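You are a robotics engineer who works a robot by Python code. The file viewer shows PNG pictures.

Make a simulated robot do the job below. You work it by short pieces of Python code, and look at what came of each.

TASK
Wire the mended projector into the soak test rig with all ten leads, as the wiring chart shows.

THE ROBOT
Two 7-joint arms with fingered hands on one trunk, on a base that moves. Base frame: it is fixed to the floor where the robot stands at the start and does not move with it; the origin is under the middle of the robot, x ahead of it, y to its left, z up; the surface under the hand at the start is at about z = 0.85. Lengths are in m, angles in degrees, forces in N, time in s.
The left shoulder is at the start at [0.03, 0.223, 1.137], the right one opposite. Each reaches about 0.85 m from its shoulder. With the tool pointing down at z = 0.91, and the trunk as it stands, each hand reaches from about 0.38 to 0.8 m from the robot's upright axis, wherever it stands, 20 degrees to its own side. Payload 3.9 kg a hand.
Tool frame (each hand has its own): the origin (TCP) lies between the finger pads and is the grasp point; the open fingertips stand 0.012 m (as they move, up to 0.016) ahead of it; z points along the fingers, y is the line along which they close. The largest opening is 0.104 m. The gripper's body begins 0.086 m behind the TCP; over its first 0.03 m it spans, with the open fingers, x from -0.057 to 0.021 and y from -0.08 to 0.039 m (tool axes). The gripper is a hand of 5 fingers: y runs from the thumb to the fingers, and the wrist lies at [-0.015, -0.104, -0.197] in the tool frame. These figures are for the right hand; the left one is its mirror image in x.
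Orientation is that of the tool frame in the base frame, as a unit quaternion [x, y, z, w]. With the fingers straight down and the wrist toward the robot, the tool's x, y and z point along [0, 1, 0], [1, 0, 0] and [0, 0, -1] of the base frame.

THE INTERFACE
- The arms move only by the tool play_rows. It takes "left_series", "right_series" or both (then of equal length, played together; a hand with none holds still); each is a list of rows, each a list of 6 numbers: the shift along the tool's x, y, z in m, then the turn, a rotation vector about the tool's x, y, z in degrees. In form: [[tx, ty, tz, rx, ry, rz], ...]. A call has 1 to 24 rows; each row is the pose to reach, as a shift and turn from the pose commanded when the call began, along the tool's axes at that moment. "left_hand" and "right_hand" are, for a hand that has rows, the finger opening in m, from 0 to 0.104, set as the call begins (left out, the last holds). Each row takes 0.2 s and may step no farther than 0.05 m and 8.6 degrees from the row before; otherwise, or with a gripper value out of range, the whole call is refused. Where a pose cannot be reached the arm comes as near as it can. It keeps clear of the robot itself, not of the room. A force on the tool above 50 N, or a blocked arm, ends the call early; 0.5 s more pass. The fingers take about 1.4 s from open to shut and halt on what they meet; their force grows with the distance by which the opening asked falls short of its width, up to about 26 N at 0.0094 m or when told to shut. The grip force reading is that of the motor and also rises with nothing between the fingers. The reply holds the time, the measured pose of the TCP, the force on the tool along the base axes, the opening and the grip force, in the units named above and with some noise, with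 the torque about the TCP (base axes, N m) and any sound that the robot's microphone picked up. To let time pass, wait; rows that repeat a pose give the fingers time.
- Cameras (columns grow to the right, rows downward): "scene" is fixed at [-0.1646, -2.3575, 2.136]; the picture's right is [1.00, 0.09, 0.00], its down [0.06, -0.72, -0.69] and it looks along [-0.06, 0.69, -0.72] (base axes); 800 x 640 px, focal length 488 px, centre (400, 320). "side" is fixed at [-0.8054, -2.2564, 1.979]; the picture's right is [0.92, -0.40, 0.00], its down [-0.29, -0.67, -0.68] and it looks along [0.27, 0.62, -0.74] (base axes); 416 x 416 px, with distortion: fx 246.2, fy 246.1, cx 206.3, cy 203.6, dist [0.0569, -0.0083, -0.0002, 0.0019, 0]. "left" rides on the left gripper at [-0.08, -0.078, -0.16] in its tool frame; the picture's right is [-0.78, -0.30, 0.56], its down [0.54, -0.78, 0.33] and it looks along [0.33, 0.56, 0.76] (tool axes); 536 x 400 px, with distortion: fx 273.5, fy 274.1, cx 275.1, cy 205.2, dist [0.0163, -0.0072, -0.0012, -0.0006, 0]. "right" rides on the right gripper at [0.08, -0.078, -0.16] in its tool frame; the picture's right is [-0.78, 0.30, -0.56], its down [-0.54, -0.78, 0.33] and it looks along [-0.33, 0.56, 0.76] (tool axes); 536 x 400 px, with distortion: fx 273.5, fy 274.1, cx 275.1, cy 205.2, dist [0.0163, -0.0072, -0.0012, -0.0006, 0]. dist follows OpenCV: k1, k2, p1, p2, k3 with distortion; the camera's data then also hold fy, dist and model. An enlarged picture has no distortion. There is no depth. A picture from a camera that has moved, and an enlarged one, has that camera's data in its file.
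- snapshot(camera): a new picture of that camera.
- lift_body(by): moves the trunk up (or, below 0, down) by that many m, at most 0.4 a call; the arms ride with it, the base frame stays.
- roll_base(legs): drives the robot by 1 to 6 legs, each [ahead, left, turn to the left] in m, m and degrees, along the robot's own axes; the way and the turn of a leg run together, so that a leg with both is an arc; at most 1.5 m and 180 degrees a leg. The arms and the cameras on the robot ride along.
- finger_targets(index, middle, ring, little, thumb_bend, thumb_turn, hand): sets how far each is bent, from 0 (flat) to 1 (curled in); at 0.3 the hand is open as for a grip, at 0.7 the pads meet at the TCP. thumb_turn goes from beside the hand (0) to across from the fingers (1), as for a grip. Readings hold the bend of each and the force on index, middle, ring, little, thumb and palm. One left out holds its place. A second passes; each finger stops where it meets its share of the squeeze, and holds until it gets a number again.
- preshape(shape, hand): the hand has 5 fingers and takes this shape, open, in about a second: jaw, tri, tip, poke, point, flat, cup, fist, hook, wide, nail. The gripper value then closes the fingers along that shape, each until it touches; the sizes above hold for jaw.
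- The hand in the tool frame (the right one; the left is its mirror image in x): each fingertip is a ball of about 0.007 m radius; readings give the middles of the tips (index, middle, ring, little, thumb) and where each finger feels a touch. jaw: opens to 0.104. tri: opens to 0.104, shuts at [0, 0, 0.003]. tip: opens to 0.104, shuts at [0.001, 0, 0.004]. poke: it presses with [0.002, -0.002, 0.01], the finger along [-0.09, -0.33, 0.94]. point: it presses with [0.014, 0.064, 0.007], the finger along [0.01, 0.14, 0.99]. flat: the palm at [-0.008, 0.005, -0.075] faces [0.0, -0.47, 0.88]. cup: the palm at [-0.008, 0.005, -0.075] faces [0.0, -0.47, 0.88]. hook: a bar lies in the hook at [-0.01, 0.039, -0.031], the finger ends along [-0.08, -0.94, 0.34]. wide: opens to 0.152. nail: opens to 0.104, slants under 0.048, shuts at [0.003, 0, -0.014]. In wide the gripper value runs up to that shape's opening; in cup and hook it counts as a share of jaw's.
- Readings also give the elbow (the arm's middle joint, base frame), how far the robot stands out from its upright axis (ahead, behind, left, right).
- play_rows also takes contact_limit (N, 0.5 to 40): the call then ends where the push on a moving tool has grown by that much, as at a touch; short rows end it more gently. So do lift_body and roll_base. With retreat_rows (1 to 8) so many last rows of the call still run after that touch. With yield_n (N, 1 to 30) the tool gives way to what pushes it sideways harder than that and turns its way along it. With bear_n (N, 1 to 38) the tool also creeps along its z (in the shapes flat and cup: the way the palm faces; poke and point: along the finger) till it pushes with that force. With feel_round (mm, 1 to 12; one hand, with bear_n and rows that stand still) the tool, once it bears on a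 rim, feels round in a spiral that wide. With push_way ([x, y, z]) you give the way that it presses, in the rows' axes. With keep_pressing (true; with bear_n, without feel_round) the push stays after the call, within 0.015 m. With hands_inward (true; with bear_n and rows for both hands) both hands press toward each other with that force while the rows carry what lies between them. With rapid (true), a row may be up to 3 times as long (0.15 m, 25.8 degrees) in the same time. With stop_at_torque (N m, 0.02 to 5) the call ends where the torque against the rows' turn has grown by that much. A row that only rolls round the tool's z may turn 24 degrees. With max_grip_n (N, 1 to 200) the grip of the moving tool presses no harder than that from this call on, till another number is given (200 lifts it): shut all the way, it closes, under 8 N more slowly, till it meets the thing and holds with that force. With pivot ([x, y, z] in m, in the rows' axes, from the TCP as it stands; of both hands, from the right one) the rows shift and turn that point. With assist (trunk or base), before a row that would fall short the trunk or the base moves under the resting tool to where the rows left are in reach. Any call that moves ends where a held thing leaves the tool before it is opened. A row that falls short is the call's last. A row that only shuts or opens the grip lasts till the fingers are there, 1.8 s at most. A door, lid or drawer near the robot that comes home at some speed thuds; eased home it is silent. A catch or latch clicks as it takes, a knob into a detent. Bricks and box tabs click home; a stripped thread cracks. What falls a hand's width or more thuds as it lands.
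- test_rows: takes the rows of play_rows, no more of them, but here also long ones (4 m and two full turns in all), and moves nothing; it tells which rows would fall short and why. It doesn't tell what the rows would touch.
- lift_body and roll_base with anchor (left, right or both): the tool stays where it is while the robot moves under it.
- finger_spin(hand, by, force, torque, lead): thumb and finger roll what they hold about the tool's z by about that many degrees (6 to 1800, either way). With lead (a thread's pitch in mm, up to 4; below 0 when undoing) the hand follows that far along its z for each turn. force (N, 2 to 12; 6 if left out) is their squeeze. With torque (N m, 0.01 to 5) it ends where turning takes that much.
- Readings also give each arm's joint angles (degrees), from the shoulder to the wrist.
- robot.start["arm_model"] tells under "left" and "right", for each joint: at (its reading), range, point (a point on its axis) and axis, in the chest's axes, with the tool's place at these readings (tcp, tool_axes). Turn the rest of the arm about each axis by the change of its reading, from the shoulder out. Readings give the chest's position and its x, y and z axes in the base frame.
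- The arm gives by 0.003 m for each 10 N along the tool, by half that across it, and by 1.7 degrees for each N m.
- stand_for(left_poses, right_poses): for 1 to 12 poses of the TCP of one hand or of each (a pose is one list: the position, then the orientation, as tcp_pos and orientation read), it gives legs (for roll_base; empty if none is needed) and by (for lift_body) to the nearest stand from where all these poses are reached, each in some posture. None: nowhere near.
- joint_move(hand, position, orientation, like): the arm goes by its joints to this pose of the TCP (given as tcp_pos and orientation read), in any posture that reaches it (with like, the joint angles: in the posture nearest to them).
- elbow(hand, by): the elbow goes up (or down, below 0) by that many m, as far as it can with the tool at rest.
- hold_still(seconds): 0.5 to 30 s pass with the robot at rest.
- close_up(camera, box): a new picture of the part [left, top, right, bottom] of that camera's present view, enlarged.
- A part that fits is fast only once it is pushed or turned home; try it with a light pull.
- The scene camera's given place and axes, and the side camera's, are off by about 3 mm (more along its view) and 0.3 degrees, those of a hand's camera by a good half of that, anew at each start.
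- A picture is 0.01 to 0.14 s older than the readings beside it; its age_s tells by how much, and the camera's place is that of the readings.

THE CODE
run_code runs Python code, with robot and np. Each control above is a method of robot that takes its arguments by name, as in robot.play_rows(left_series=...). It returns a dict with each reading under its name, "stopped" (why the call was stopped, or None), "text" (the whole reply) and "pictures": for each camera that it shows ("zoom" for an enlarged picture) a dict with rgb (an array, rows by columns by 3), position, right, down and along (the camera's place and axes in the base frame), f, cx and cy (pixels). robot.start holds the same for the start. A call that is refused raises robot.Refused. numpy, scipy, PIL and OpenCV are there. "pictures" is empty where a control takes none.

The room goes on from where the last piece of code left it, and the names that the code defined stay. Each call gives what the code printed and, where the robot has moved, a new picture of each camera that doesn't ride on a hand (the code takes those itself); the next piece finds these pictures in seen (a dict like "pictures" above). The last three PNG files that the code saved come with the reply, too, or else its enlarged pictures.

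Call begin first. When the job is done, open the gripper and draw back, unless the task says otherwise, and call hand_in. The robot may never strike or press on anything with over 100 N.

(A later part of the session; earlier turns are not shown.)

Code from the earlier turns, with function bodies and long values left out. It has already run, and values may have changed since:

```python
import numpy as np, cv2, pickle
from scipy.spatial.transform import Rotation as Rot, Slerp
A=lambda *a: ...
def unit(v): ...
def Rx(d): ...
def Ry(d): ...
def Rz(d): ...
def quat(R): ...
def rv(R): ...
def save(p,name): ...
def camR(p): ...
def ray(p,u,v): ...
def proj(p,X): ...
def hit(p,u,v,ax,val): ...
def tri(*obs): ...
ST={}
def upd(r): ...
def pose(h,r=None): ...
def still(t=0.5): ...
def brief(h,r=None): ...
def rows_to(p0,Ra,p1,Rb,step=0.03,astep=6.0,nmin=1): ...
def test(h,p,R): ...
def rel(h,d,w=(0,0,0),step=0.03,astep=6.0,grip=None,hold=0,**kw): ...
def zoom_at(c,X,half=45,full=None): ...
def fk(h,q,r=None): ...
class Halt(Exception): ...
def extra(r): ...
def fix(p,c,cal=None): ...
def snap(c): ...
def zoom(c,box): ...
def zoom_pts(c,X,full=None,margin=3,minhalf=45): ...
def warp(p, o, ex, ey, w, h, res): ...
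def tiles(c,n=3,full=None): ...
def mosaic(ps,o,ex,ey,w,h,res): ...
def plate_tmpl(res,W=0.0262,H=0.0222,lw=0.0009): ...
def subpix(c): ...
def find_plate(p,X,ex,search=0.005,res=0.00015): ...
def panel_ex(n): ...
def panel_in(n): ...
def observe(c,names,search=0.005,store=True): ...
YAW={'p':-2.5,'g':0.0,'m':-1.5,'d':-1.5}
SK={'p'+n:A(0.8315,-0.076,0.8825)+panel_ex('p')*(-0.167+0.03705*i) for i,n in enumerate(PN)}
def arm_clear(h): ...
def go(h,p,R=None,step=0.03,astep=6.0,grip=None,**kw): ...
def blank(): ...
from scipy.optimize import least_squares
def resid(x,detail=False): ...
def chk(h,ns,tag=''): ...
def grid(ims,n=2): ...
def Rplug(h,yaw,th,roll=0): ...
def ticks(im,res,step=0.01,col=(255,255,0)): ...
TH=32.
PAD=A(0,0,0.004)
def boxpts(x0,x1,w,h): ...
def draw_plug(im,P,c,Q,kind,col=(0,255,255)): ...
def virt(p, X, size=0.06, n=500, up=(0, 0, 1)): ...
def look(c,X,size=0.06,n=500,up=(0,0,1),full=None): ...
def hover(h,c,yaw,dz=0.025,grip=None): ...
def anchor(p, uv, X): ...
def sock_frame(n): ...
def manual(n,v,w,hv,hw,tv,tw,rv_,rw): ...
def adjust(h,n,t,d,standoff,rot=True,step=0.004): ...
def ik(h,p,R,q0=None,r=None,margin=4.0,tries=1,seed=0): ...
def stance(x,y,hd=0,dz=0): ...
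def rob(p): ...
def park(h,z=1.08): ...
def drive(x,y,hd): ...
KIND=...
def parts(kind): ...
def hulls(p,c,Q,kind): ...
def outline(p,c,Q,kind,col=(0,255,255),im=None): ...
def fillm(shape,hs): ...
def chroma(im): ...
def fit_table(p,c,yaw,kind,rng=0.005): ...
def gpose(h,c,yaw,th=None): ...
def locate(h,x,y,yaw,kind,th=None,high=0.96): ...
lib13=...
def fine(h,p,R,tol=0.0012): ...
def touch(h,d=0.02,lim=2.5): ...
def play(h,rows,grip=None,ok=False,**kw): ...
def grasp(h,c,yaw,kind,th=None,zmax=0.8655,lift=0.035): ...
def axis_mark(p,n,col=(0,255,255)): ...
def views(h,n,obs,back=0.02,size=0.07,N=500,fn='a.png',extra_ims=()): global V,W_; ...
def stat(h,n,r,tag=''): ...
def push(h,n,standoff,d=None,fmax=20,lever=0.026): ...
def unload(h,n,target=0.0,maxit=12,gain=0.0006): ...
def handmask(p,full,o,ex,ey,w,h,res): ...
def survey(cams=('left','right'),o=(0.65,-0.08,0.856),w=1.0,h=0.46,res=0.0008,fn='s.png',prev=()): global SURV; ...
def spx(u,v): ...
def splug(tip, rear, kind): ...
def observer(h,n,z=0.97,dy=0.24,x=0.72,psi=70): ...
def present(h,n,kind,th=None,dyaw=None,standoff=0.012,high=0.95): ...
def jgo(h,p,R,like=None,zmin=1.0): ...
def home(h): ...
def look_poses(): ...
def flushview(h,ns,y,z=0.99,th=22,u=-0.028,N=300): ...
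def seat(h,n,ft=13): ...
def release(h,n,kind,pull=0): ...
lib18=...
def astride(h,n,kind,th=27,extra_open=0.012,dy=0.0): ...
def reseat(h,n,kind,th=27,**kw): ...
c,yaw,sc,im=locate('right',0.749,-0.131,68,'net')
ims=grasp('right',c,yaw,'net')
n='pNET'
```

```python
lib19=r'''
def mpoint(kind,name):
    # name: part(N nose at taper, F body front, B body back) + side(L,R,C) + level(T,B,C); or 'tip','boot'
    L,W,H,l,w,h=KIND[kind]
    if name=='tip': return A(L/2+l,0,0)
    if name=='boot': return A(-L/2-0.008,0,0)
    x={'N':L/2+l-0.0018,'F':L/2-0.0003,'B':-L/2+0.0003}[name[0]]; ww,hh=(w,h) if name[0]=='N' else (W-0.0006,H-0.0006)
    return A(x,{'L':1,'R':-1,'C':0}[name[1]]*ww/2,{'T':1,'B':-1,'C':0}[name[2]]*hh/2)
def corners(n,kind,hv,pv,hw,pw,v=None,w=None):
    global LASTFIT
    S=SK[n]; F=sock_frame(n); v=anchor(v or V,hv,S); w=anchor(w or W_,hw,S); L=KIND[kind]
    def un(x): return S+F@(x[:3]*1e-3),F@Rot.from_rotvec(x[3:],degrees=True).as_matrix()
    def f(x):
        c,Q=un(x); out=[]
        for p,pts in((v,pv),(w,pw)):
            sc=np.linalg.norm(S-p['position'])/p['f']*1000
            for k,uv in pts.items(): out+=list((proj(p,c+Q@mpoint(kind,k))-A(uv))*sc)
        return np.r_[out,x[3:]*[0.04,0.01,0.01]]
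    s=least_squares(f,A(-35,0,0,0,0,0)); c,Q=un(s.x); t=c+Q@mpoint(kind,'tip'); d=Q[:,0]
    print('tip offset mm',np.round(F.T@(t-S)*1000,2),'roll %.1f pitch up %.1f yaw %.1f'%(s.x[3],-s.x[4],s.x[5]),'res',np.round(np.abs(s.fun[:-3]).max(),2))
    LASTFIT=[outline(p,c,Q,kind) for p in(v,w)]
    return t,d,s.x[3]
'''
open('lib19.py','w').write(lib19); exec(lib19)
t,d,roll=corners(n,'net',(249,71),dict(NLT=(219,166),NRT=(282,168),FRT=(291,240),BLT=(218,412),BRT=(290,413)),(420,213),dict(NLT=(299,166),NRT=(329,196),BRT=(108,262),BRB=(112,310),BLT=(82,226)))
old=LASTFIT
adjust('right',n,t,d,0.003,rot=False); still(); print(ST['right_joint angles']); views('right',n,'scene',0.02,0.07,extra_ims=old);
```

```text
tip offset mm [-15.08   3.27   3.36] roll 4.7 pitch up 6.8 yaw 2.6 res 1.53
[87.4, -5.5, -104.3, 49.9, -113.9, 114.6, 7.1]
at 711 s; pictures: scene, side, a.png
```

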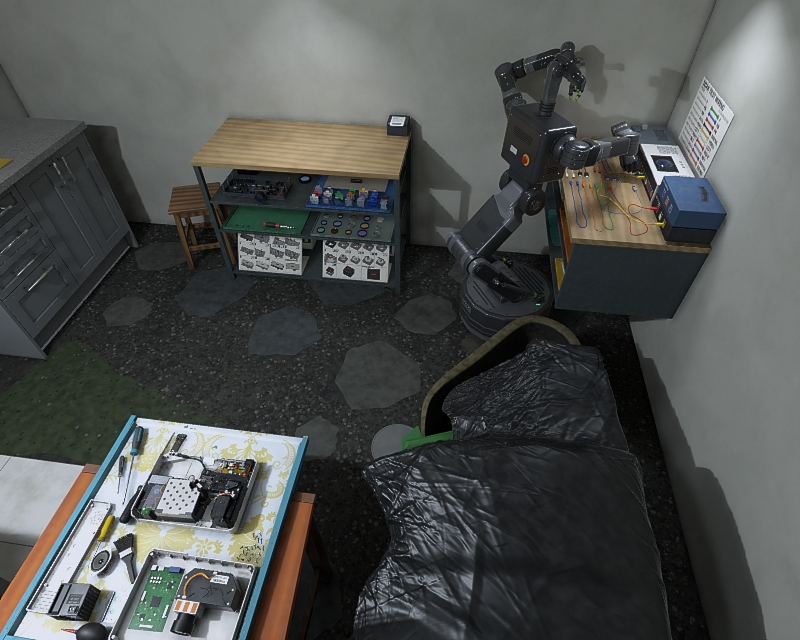

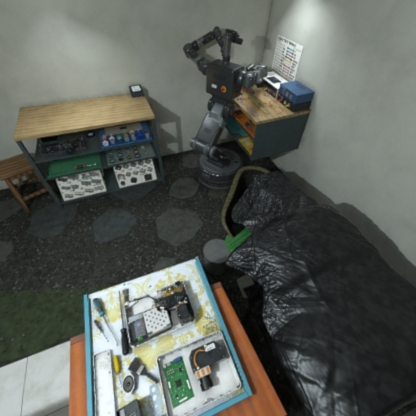

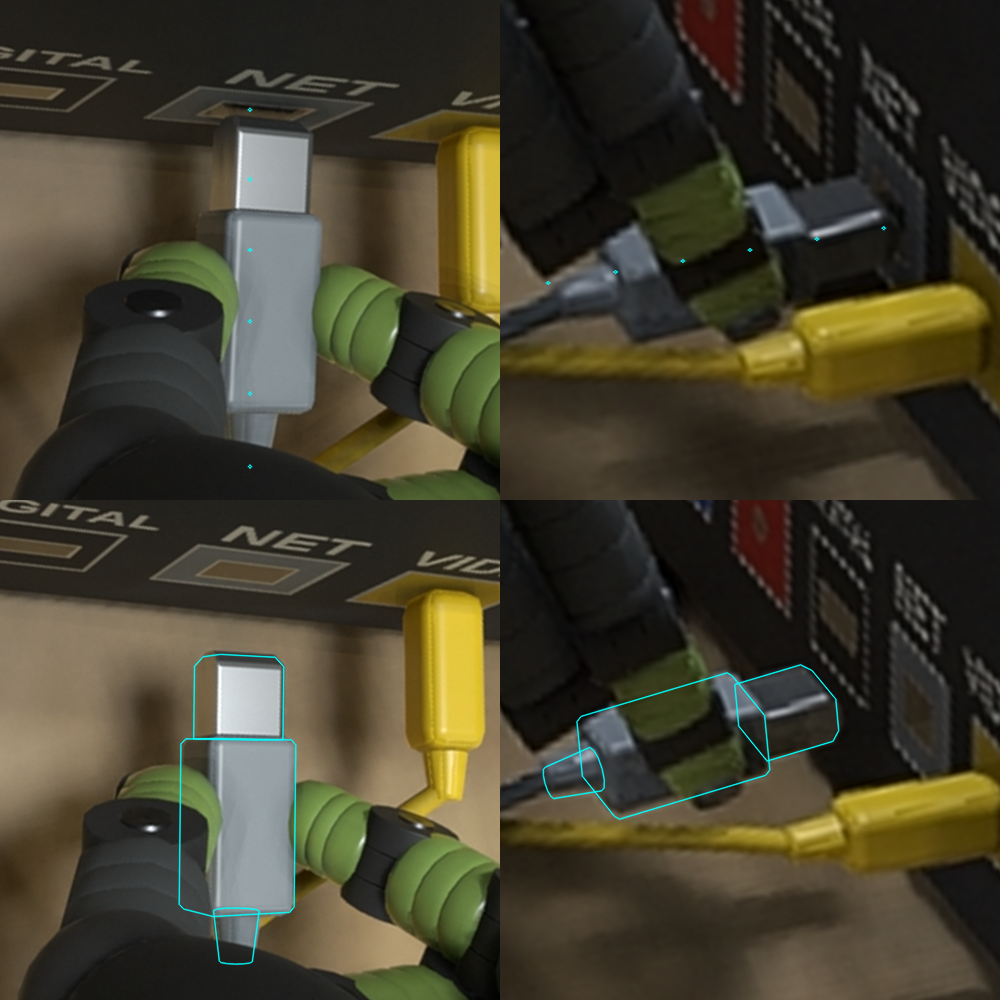

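```python
KIND['net']=(0.027,0.014,0.011,0.013,0.0117,0.008)
t,d,roll=corners(n,'net',(258,109),dict(NLT=(236,133),NRT=(311,136),FRT=(319,215),BLT=(232,410),BRT=(314,411)),(391,215),dict(NLT=(343,180),NRT=(380,212),BRT=(122,282),BRB=(128,340),BLT=(96,242)))
a=panel_in(n)
adjust('right',n,t,unit(a+(d-a)*0.65),0.003); still(); print(ST['right_joint angles']); views('right',n,'scene',0.02,0.07);
```

```text
tip offset mm [-2.43 -0.51  0.2 ] roll 1.5 pitch up 6.0 yaw 1.4 res 0.94
[87.6, -6.0, -102.9, 46.7, -112.0, 114.7, 3.8]
at 717 s; pictures: scene, side, a.png
```

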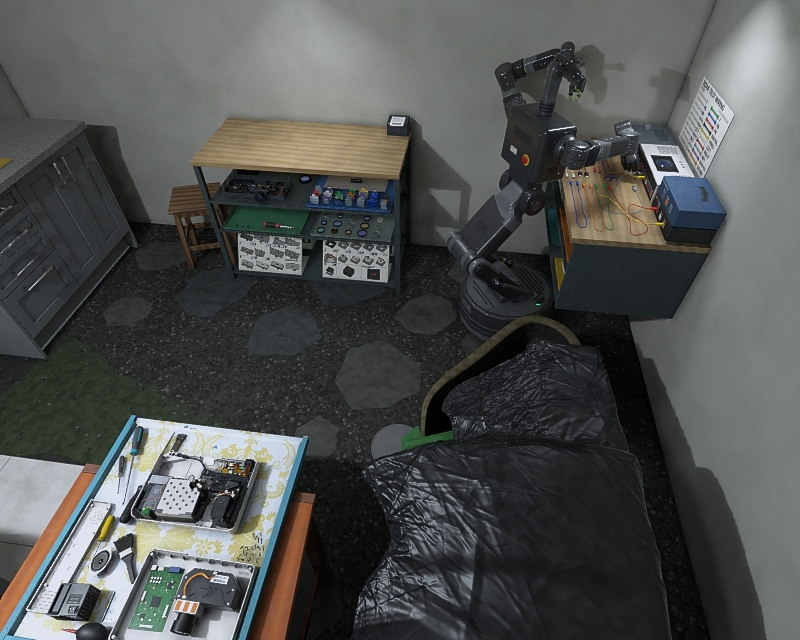

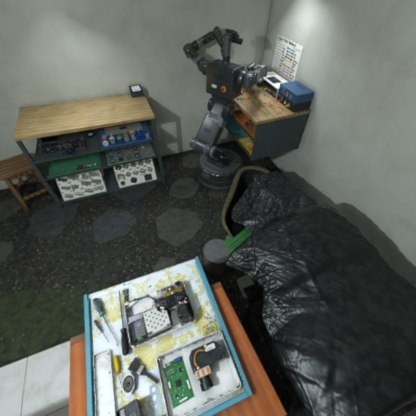

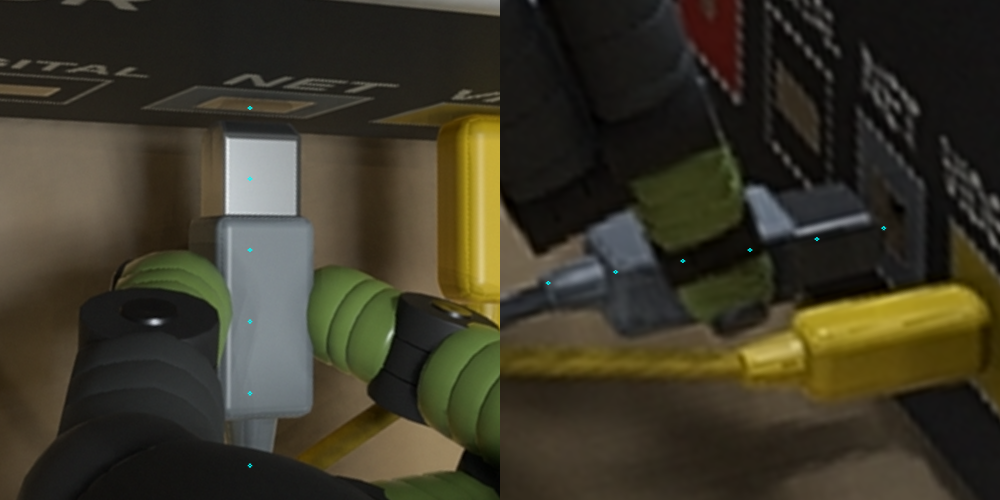

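```python
t,d,roll=corners(n,'net',(256,104),dict(NLT=(225,139),NRT=(300,141),FRT=(312,220),BLT=(226,415),BRT=(311,415)),(391,215),dict(NLT=(333,184),NRT=(368,215),BRT=(115,272),BRB=(120,332),BLT=(88,232)))
adjust('right',n,t,d,0.002,rot=False)
ok=push('right',n,0.002,d,lever=0.029); print(ok)
views('right',n,'scene',0.02,0.07);
```

```text
tip offset mm [-3.59  0.38 -0.68] roll 0.1 pitch up 3.1 yaw 1.7 res 0.6
   enter [-24.3  -1.7   7.8] F [-1.6  0.5 -0.4] grip 10.8 0.0107
   level [-23.5  -0.6   8.4] F [-3.  -0.3 -0.4] grip 22.6 0.0095
   push [-21.1   0.3   8.8] F [-5.9 -0.2  0.3] grip 22.8 0.0092
   push [-19.8  -0.5   8. ] F [-6.8 -0.1 -0.2] grip 22.9 0.0092
   push [-18.4  -1.8   7.5] F [-9.6 -1.2  0. ] grip 23.7 0.0092
   push [-17.8  -0.2   6.7] F [-12.6  -1.6  -0.5] grip 24.4 0.0096
   push [-16.    0.7   8.4] F [-13.8  -2.3  -0.4] grip 25.2 0.0096
   push [-15.4   0.    7.8] F [-16.2  -3.   -0.6] grip 25.5 0.0097
  >> heard: snap
   push [-13.1  -0.3   7.9] F [-14.8  -1.1  -0.6] grip 24.4 0.0097
True
at 730 s; pictures: scene, side, a.png
```

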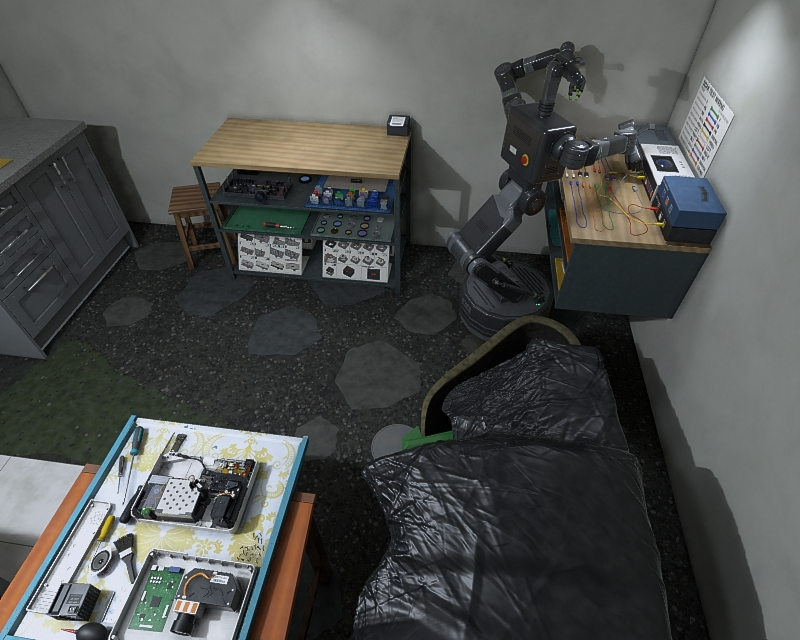

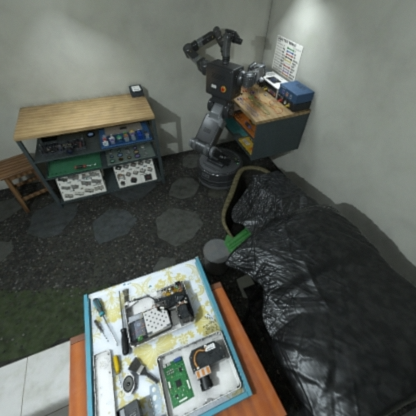

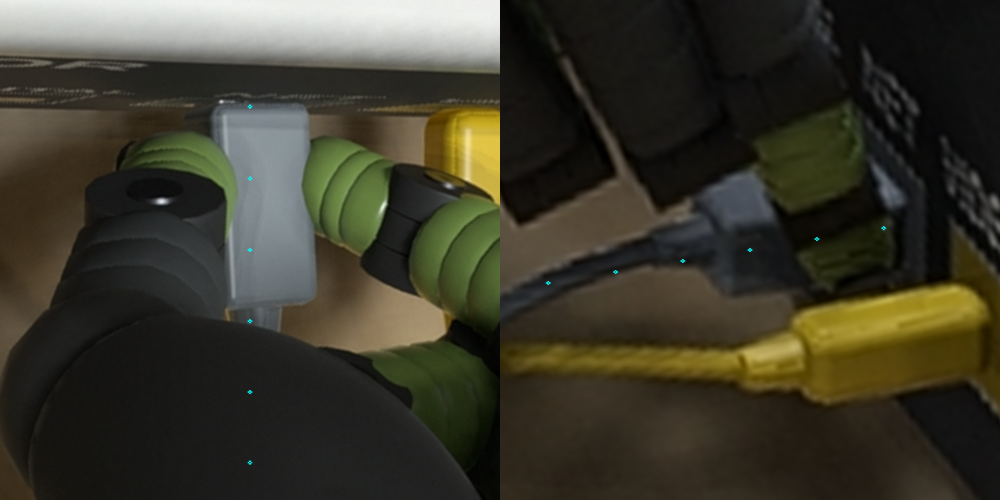

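```python
seat('right',n,16); im=release('right',n,'net')
save(grid([im,look('right',SK[n]-a*0.008,0.04,400,up=a),look('scene',SK[n]-a*0.02,0.07,400)],3),'a.png')
go('right',[0.72,-0.12,0.99],Rplug('right',25,28)); go('right',[0.70,-0.26,1.02],Rplug('right',80,15)); still()
survey(cams=('right',),o=(0.69,-0.15,0.856),w=0.5,h=0.32,res=0.0005);
```

```text
seated [-13.    0.1   7.7] F [-16.1  -1.3  -2.4] grip 24.7 0.0094
   at -2.0 N: [-14.1  -0.5   5.8] [-1.9  2.5 -2. ]
at 747 s; pictures: scene, side, a.png, s.png
```

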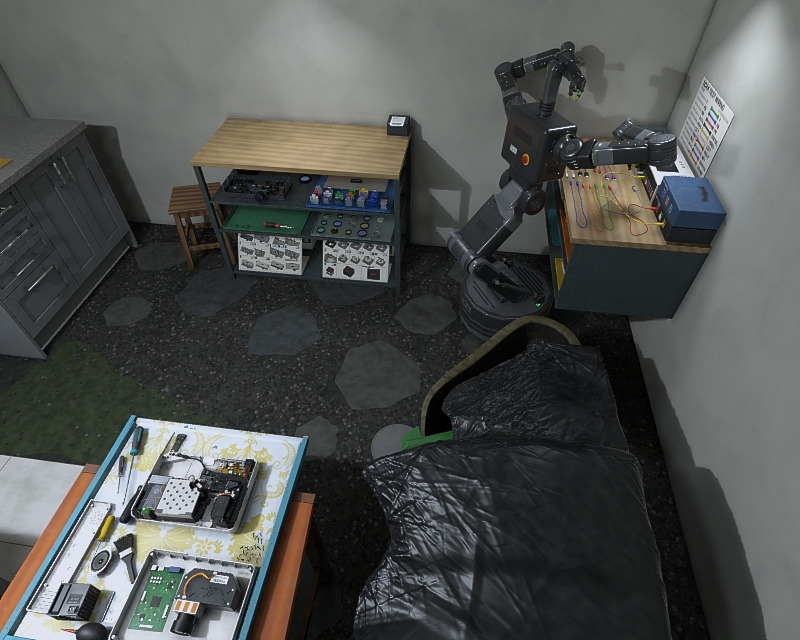

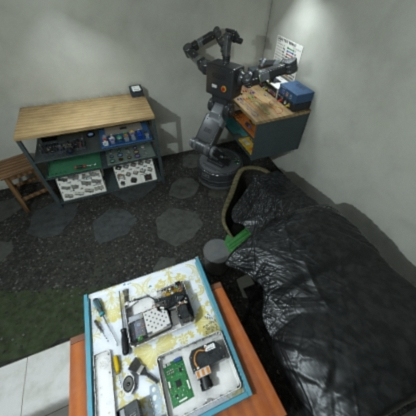

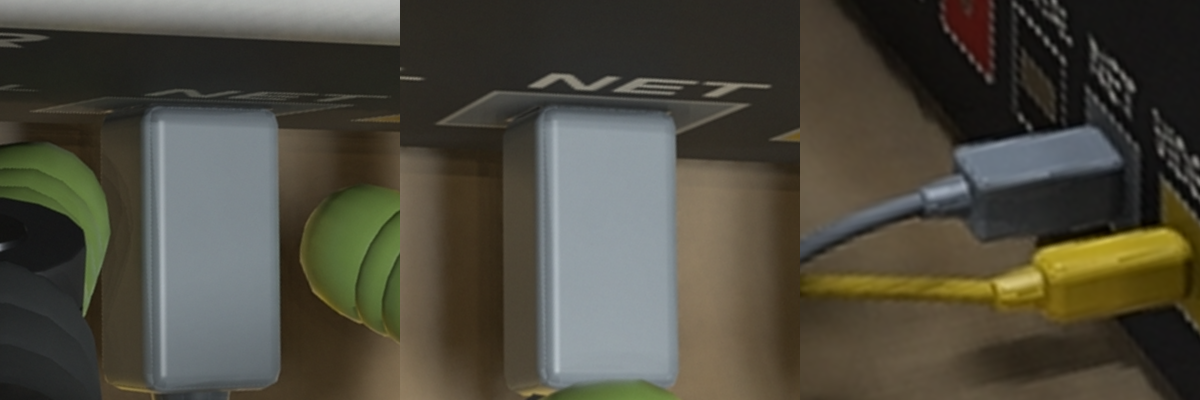

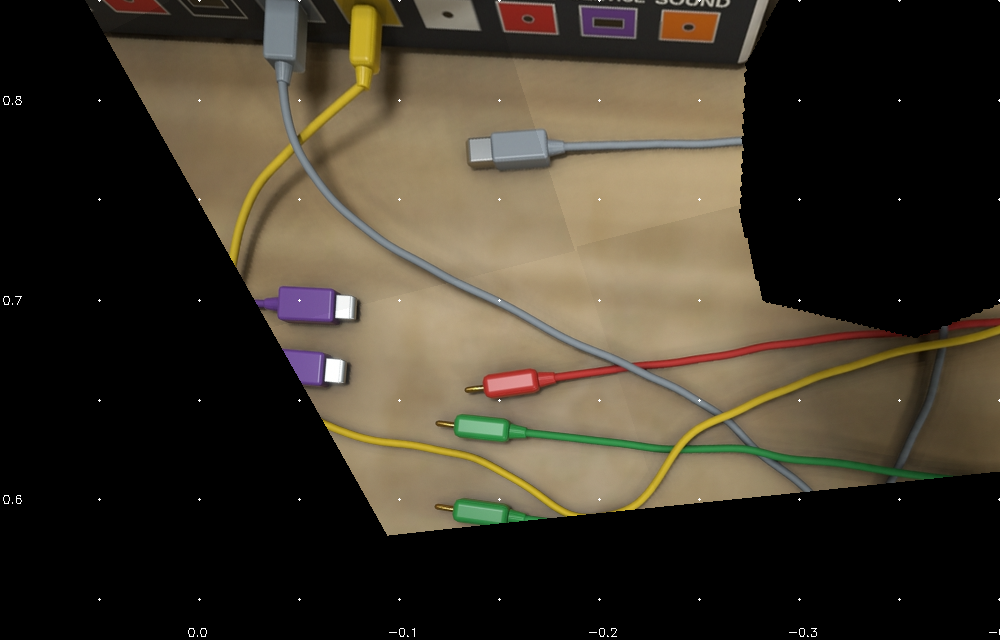

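```python
x,y,yaw=splug((467,153),(566,148),'net'); print(x,y,yaw)
c,yaw,sc,im=locate('right',x,y,yaw,'net')
ims=grasp('right',c,yaw,'net')
n='mNET'
go('right',[0.75,-0.18,0.96],Rplug('right',85,TH))
go('right',[0.71,-0.38,0.99],Rplug('right',35,TH)); print(ST['right_joint angles'])
present('right',n,'net',high=0.98); print(arm_clear('right'))
views('right',n,'scene',0.028,0.08); save(grid([im]+ims,3),'b.png')
```

```text
0.77462610190084 -0.16099681763663357 92.8912695962205
located [ 0.7756 -0.1595  0.8555] yaw 93.6 score 0.90
  !! off by 0.0035 m 0.3 deg
touch z 0.8628 err mm [-0.4  1. ] dyaw -1.9 score 0.82 ff [0.2, 0.1, 0.0, 0.0, 0.5, 0.0]
held gap 0.0107 ff [10.8, 0.1, 0.0, 0.0, 10.7, 0.1] None
  >> right hand out of reach, approached as far as the arm can: row 1 (row 1: joint 4 at its end (1 is at the shoulder); short by 0.024 m and 6.0 degrees)
Traceback (most recent call last):
  File "code82", line 7, in <module>
    go('right',[0.71,-0.38,0.99],Rplug('right',35,TH)); print(ST['right_joint angles'])
    ~~^^^^^^^^^^^^^^^^^^^^^^^^^^^^^^^^^^^^^^^^^^^^^^^^
Halt: out of reach
at 767 s; pictures: scene, side, 1408_zoom.png, 1416_zoom.png, 1421_zoom.png
```

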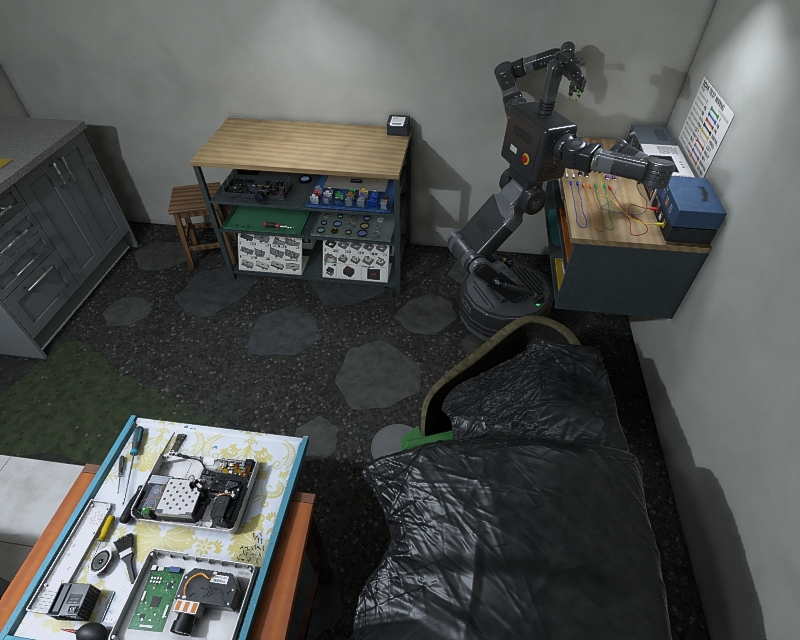

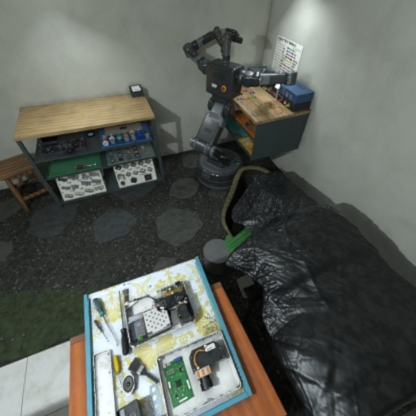

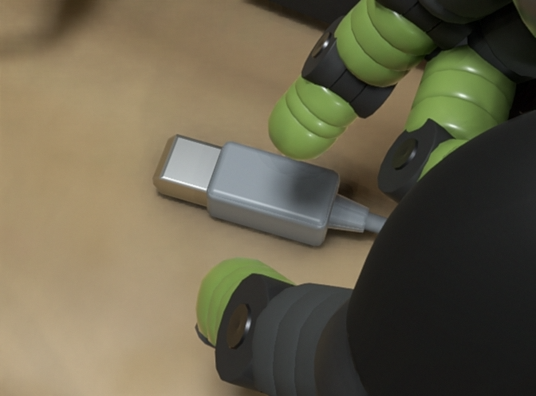

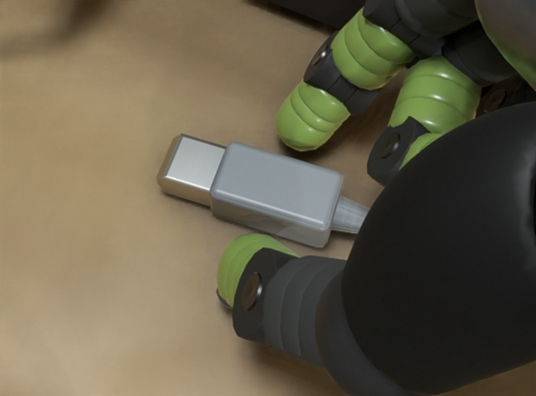

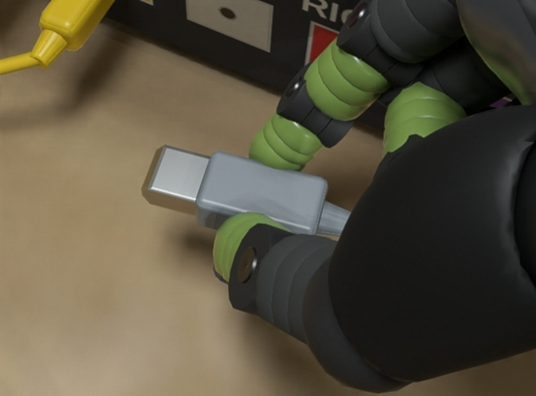

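```python
brief('right'); print(ST['right_elbow'],arm_clear('right'))
drive(0.25,-0.24,3); brief('right')
present('right',n,'net',high=0.98); print(arm_clear('right'))
views('right',n,'scene',0.028,0.08);
```

```text
right p [ 0.732  -0.267   0.9737] rot [ 31.1  -7.7 -26.5] F [1.2, 0.1, -0.3] T [0.02, -0.03, -0.01] gap 0.0105 gf 11.7 ff [10.8, 0.1, 0.0, 0.0, 10.7, 0.0] stop None
[0.6419, -0.6162, 1.1934] {'stack': 0.207, 'proj': 0.247, 'table': 0.249, 'lwall': 0.734, 'fwall': 0.379}
base [0.2517, -0.2413, 2.4] 
right p [ 0.6746 -0.47    0.9725] rot [ 29.4 -14.8 -51. ] F [0.2, 0.3, -0.3] T [0.02, -0.03, -0.01] gap 0.0105 gf 11.3 ff [10.5, 0.1, 0.0, 0.0, 10.7, 0.1] stop None
presented [110.3, 37.9, -118.7, 112.0, -117.3, 101.8, 0.7] 10.6 0.0109
{'stack': 0.153, 'proj': 0.233, 'table': 0.238, 'lwall': 0.789, 'fwall': 0.342}
at 779 s; pictures: scene, side, a.png
```

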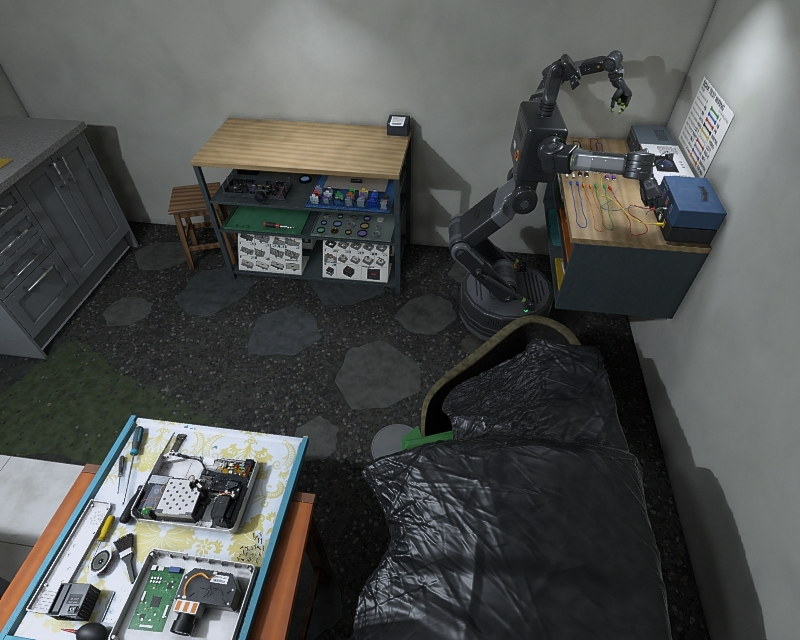

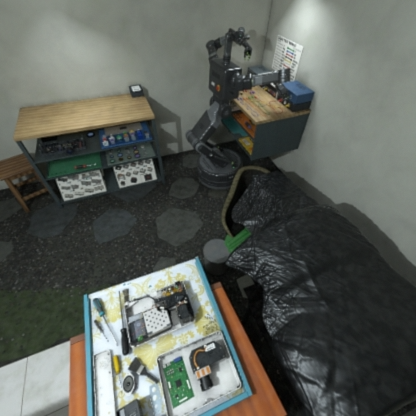

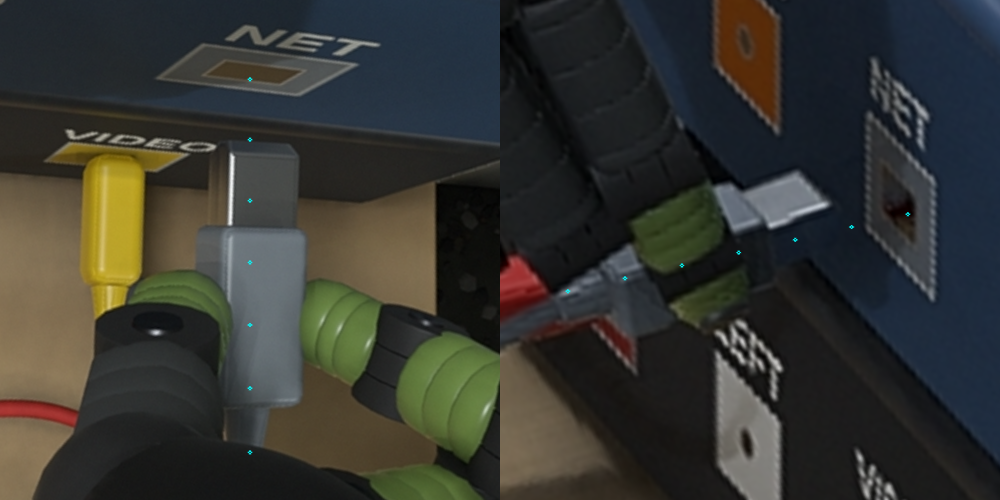

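```python
t,d,roll=corners(n,'net',(256,70),dict(NLT=(231,155),NRT=(298,158),FRT=(305,231),BLT=(226,403),BRT=(300,403)),(400,206),dict(NLT=(294,171),NRT=(330,204),BRT=(130,283),BRB=(137,335),BLT=(100,253)))
a=panel_in(n)
adjust('right',n,t,unit(a+(d-a)*0.65),0.0035); still(); views('right',n,'scene',0.02,0.07);
```

```text
tip offset mm [-12.75   1.11   2.69] roll -1.7 pitch up 9.3 yaw 3.2 res 2.42
at 781 s; pictures: scene, side, a.png
```

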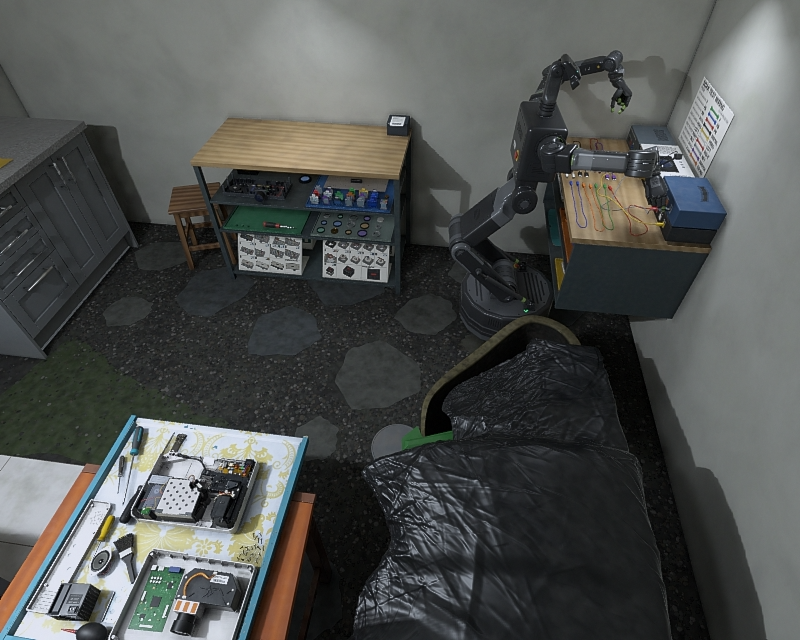

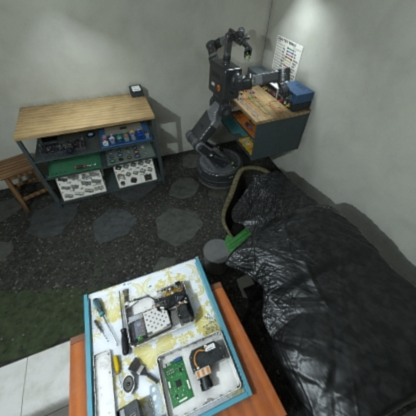

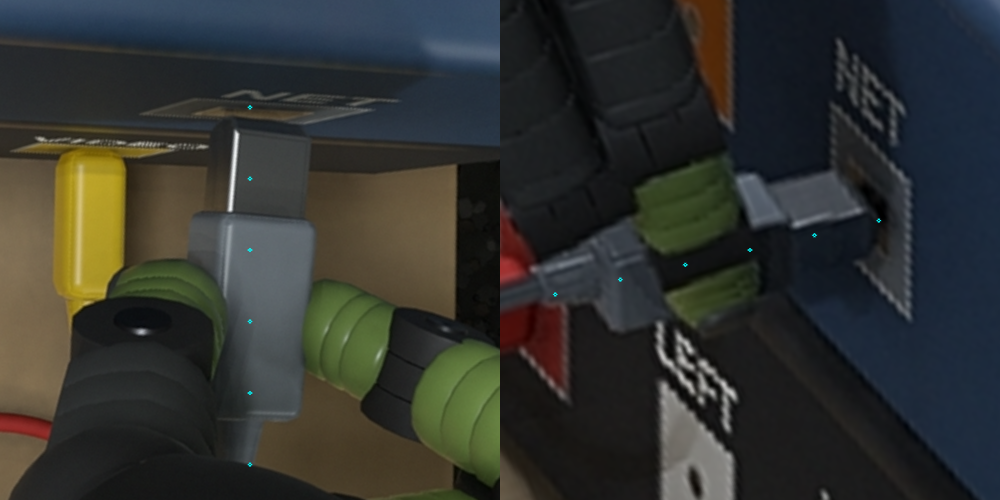

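```python
t,d,roll=corners(n,'net',(254,112),dict(NLT=(236,134),NRT=(311,138),FRT=(314,223),BLT=(216,418),BRT=(300,419)),(371,211),dict(NLT=(326,172),NRT=(364,209),BRT=(112,277),BRB=(117,333),BLT=(88,238)))
adjust('right',n,t,d,0.002,rot=False)
ok=push('right',n,0.002,d,lever=0.029,fmax=22); print(ok)
if ok:
    seat('right',n,16); im=release('right',n,'net')
    save(grid([im,look('right',SK[n]-a*0.008,0.04,400,up=a),look('scene',SK[n]-a*0.02,0.07,400)],3),'a.png')
else: views('right',n,'scene',0.02,0.07);
```

```text
tip offset mm [-2.11 -0.91  0.84] roll 0.3 pitch up 4.6 yaw -2.1 res 1.29
   enter [-27.    2.    8.8] F [-2.  -0.6 -0.4] grip 14.0 0.0107
   level [-25.8   0.8  10.5] F [-1.3 -0.5 -0.2] grip 12.9 0.0104
   push [-24.4   1.5  11.5] F [-1.9  1.5 -0. ] grip 23.8 0.0094
   push [-23.   -0.7  10.5] F [-5.2  2.   0.5] grip 24.4 0.0094
   push [-20.8   2.2  10.9] F [-8.4  1.4  0.6] grip 24.9 0.0094
   push [-21.1   0.6  10.3] F [-10.3   2.    0.4] grip 24.7 0.0094
   push [-20.    1.2   9.5] F [-12.3   2.2   0.6] grip 24.6 0.0094
   push [-18.9   0.7  11.4] F [-14.    2.3   0.6] grip 23.0 0.0091
  >> heard: snap
   push [-16.3   0.7  11.5] F [-12.1   1.2  -0.2] grip 23.3 0.0091
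True
   seated [-14.8   0.3  11.2] F [-16.1   1.5  -0.4] grip 23.2 0.009
   at -2.0 N: [-16.4   1.3  10. ] [-1.6  1.2 -0.2]
at 804 s; pictures: scene, side, a.png
```

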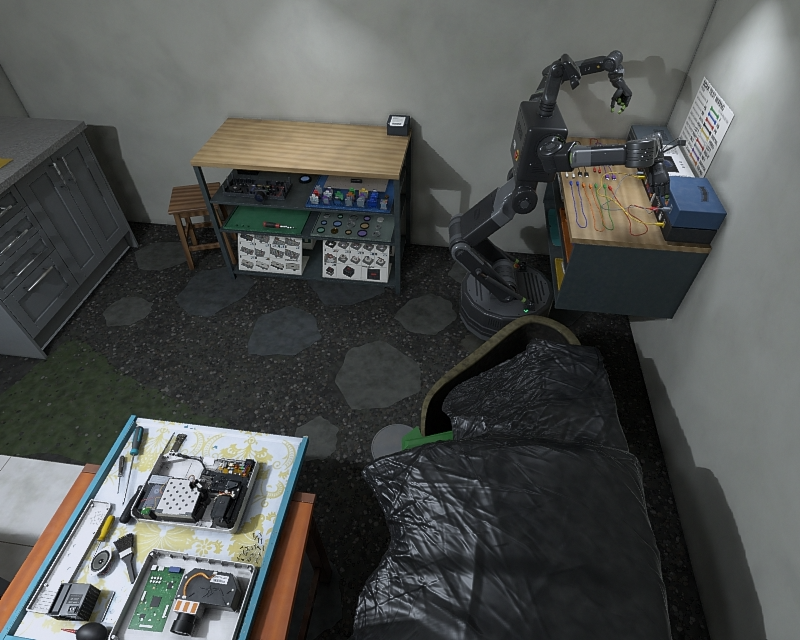

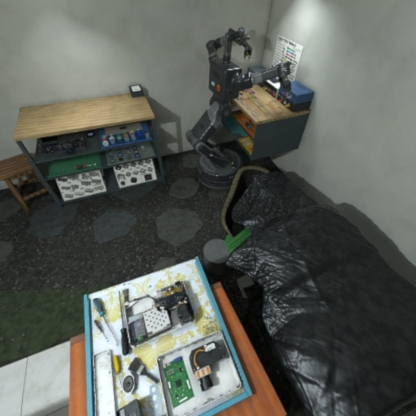

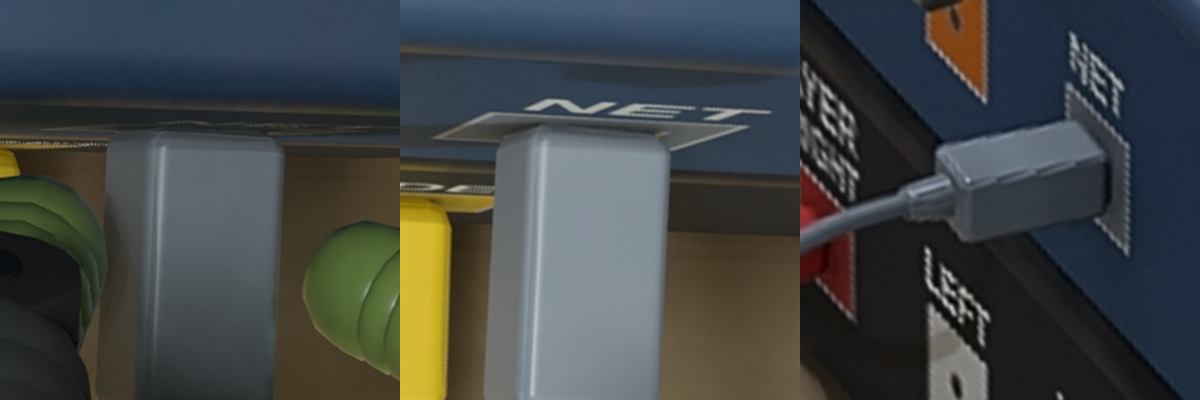

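```python
go('right',[0.72,-0.46,1.05],Rplug('right',40,22)); home('right'); still(); survey();
```

```text
at 810 s; pictures: scene, side, s.png
```

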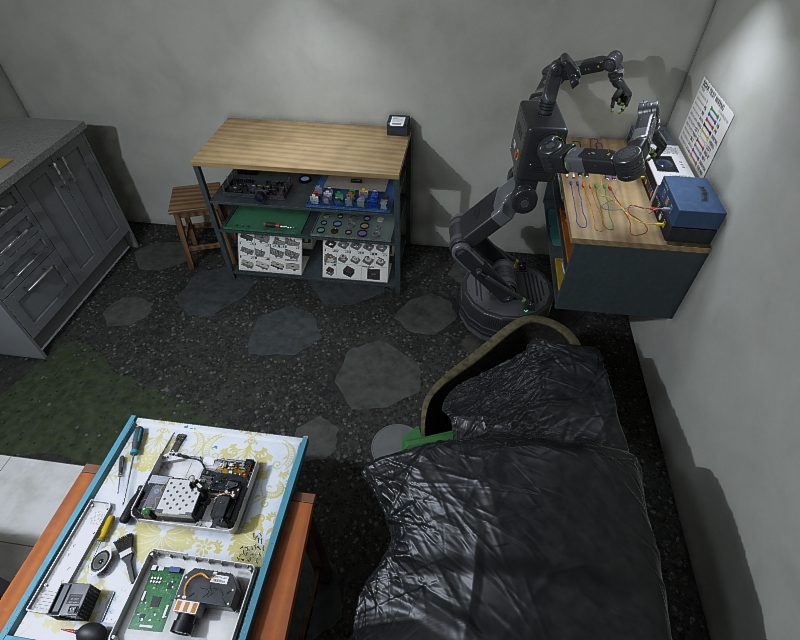

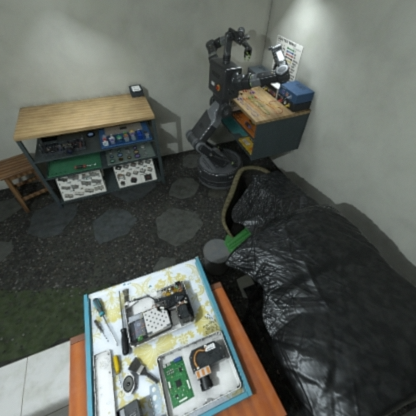

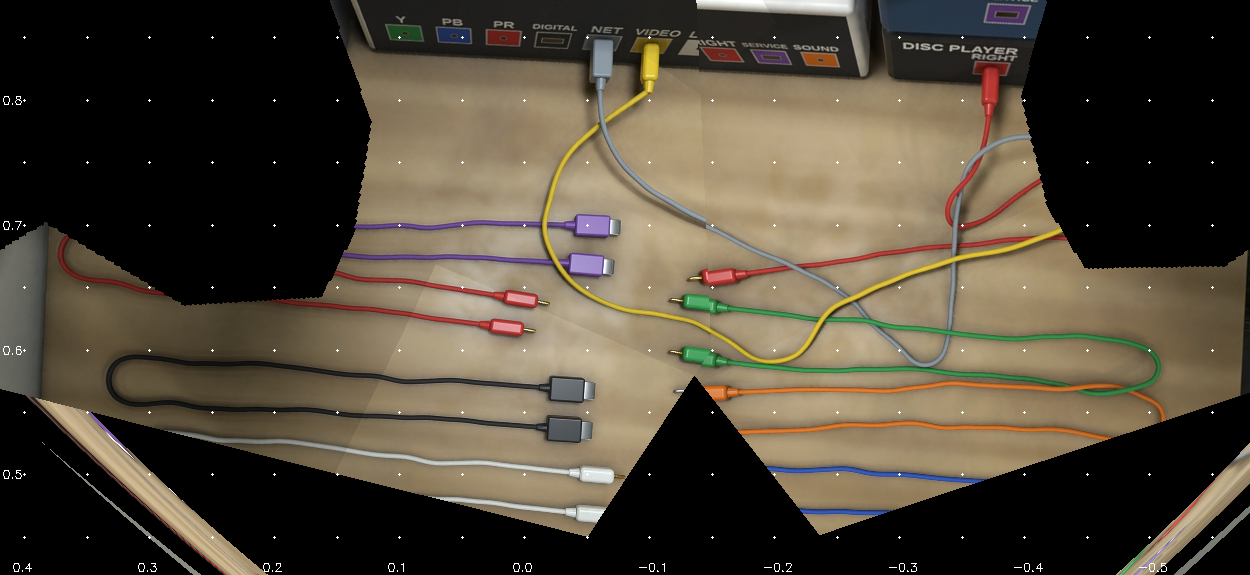

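```python
lib13=lib13.replace("zmax=0.8655,lift=0.035):\n    g,R=gpose(h,c,yaw,th); g[2]=0.863","zmax=0.8655,lift=0.035,lat=0.0):\n    g,R=gpose(h,c,yaw,th); g[2]=0.863; g+=Rz(yaw)@A(0,lat,0)")
open('lib13.py','w').write(lib13); exec(lib13); KIND['net']=(0.027,0.014,0.011,0.013,0.0117,0.008)
drive(0.25,-0.24,13)
x,y,yaw=splug((688,279),(747,273),'rca'); print(x,y,yaw)
c,yaw,sc,im=locate('right',x,y,yaw,'rca'); save(im,'b.png')
ims=grasp('right',c,yaw,'rca',lat=-0.002); save(grid([im]+ims,3),'b.png')
n='pRIGHT'
go('right',[0.68,-0.17,0.935],Rplug('right',75,TH))
present('right',n,'rca',high=0.93); print(arm_clear('right'))
views('right',n,'scene',0.025,0.075);
```

```text
base [0.2542, -0.2427, 12.7] 
0.6589011731020973 -0.15539486883729062 95.80672690553162
located [ 0.6586 -0.1556  0.856 ] yaw 98.4 score 0.85
touch z 0.8714 err mm [-0.9  4.2] dyaw -0.0 score 0.34 ff [0.1, 0.0, 0.1, 0.0, 0.5, 0.0]
Traceback (most recent call last):
  File "code87", line 7, in <module>
    ims=grasp('right',c,yaw,'rca',lat=-0.002); save(grid([im]+ims,3),'b.png')
Halt: touch-down not as expected
at 820 s; pictures: scene, side, b.png, a.png
```

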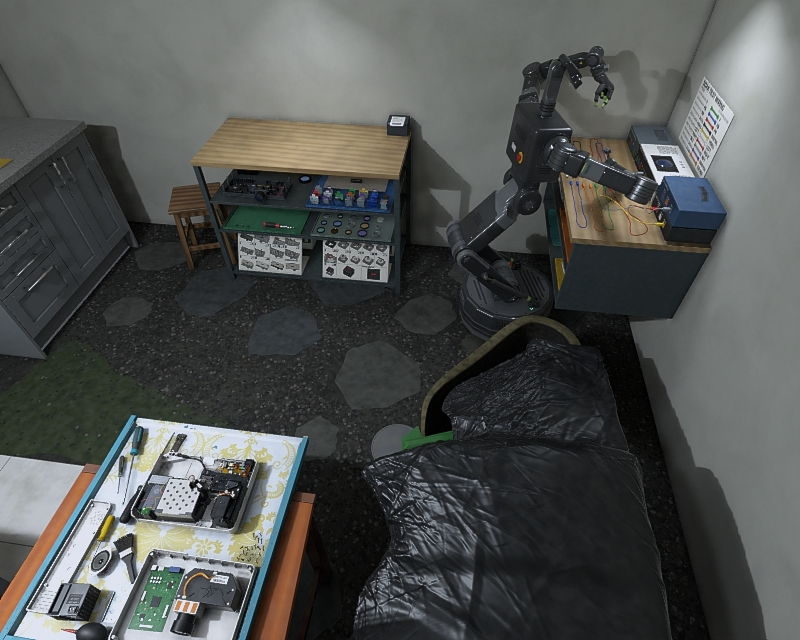

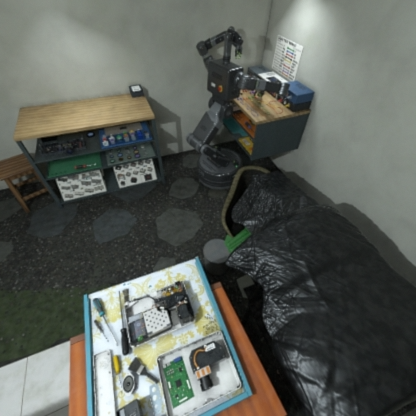

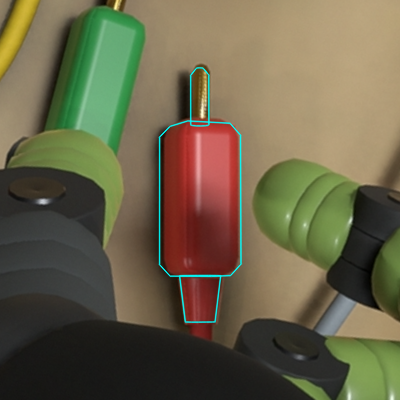

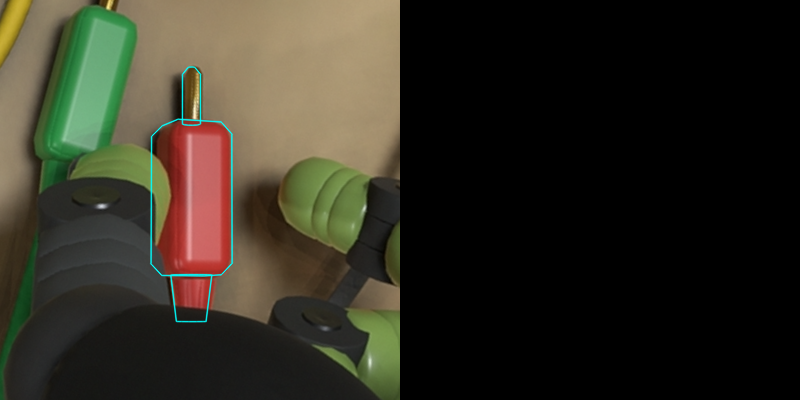

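```python
rel('right',[0,0,0.01],step=0.004)
c,yaw,sc,im=locate('right',c[0],c[1],yaw,'rca')
ims=grasp('right',c,yaw,'rca',lat=0.0005); save(grid([im]+ims,3),'b.png')
n='pRIGHT'
go('right',[0.68,-0.17,0.935],Rplug('right',75,TH))
present('right',n,'rca',high=0.93); print(arm_clear('right'))
views('right',n,'scene',0.025,0.075);
```

```text
located [ 0.6587 -0.1545  0.856 ] yaw 98.1 score 0.86
touch z 0.8711 err mm [-2.8 -0.8] dyaw 0.2 score 0.54 ff [0.0, 0.0, 0.0, 0.0, 0.2, 0.0]
Traceback (most recent call last):
  File "code88", line 4, in <module>
    ims=grasp('right',c,yaw,'rca',lat=0.0005); save(grid([im]+ims,3),'b.png')
Halt: touch-down not as expected
at 826 s; pictures: scene, side, a.png
```

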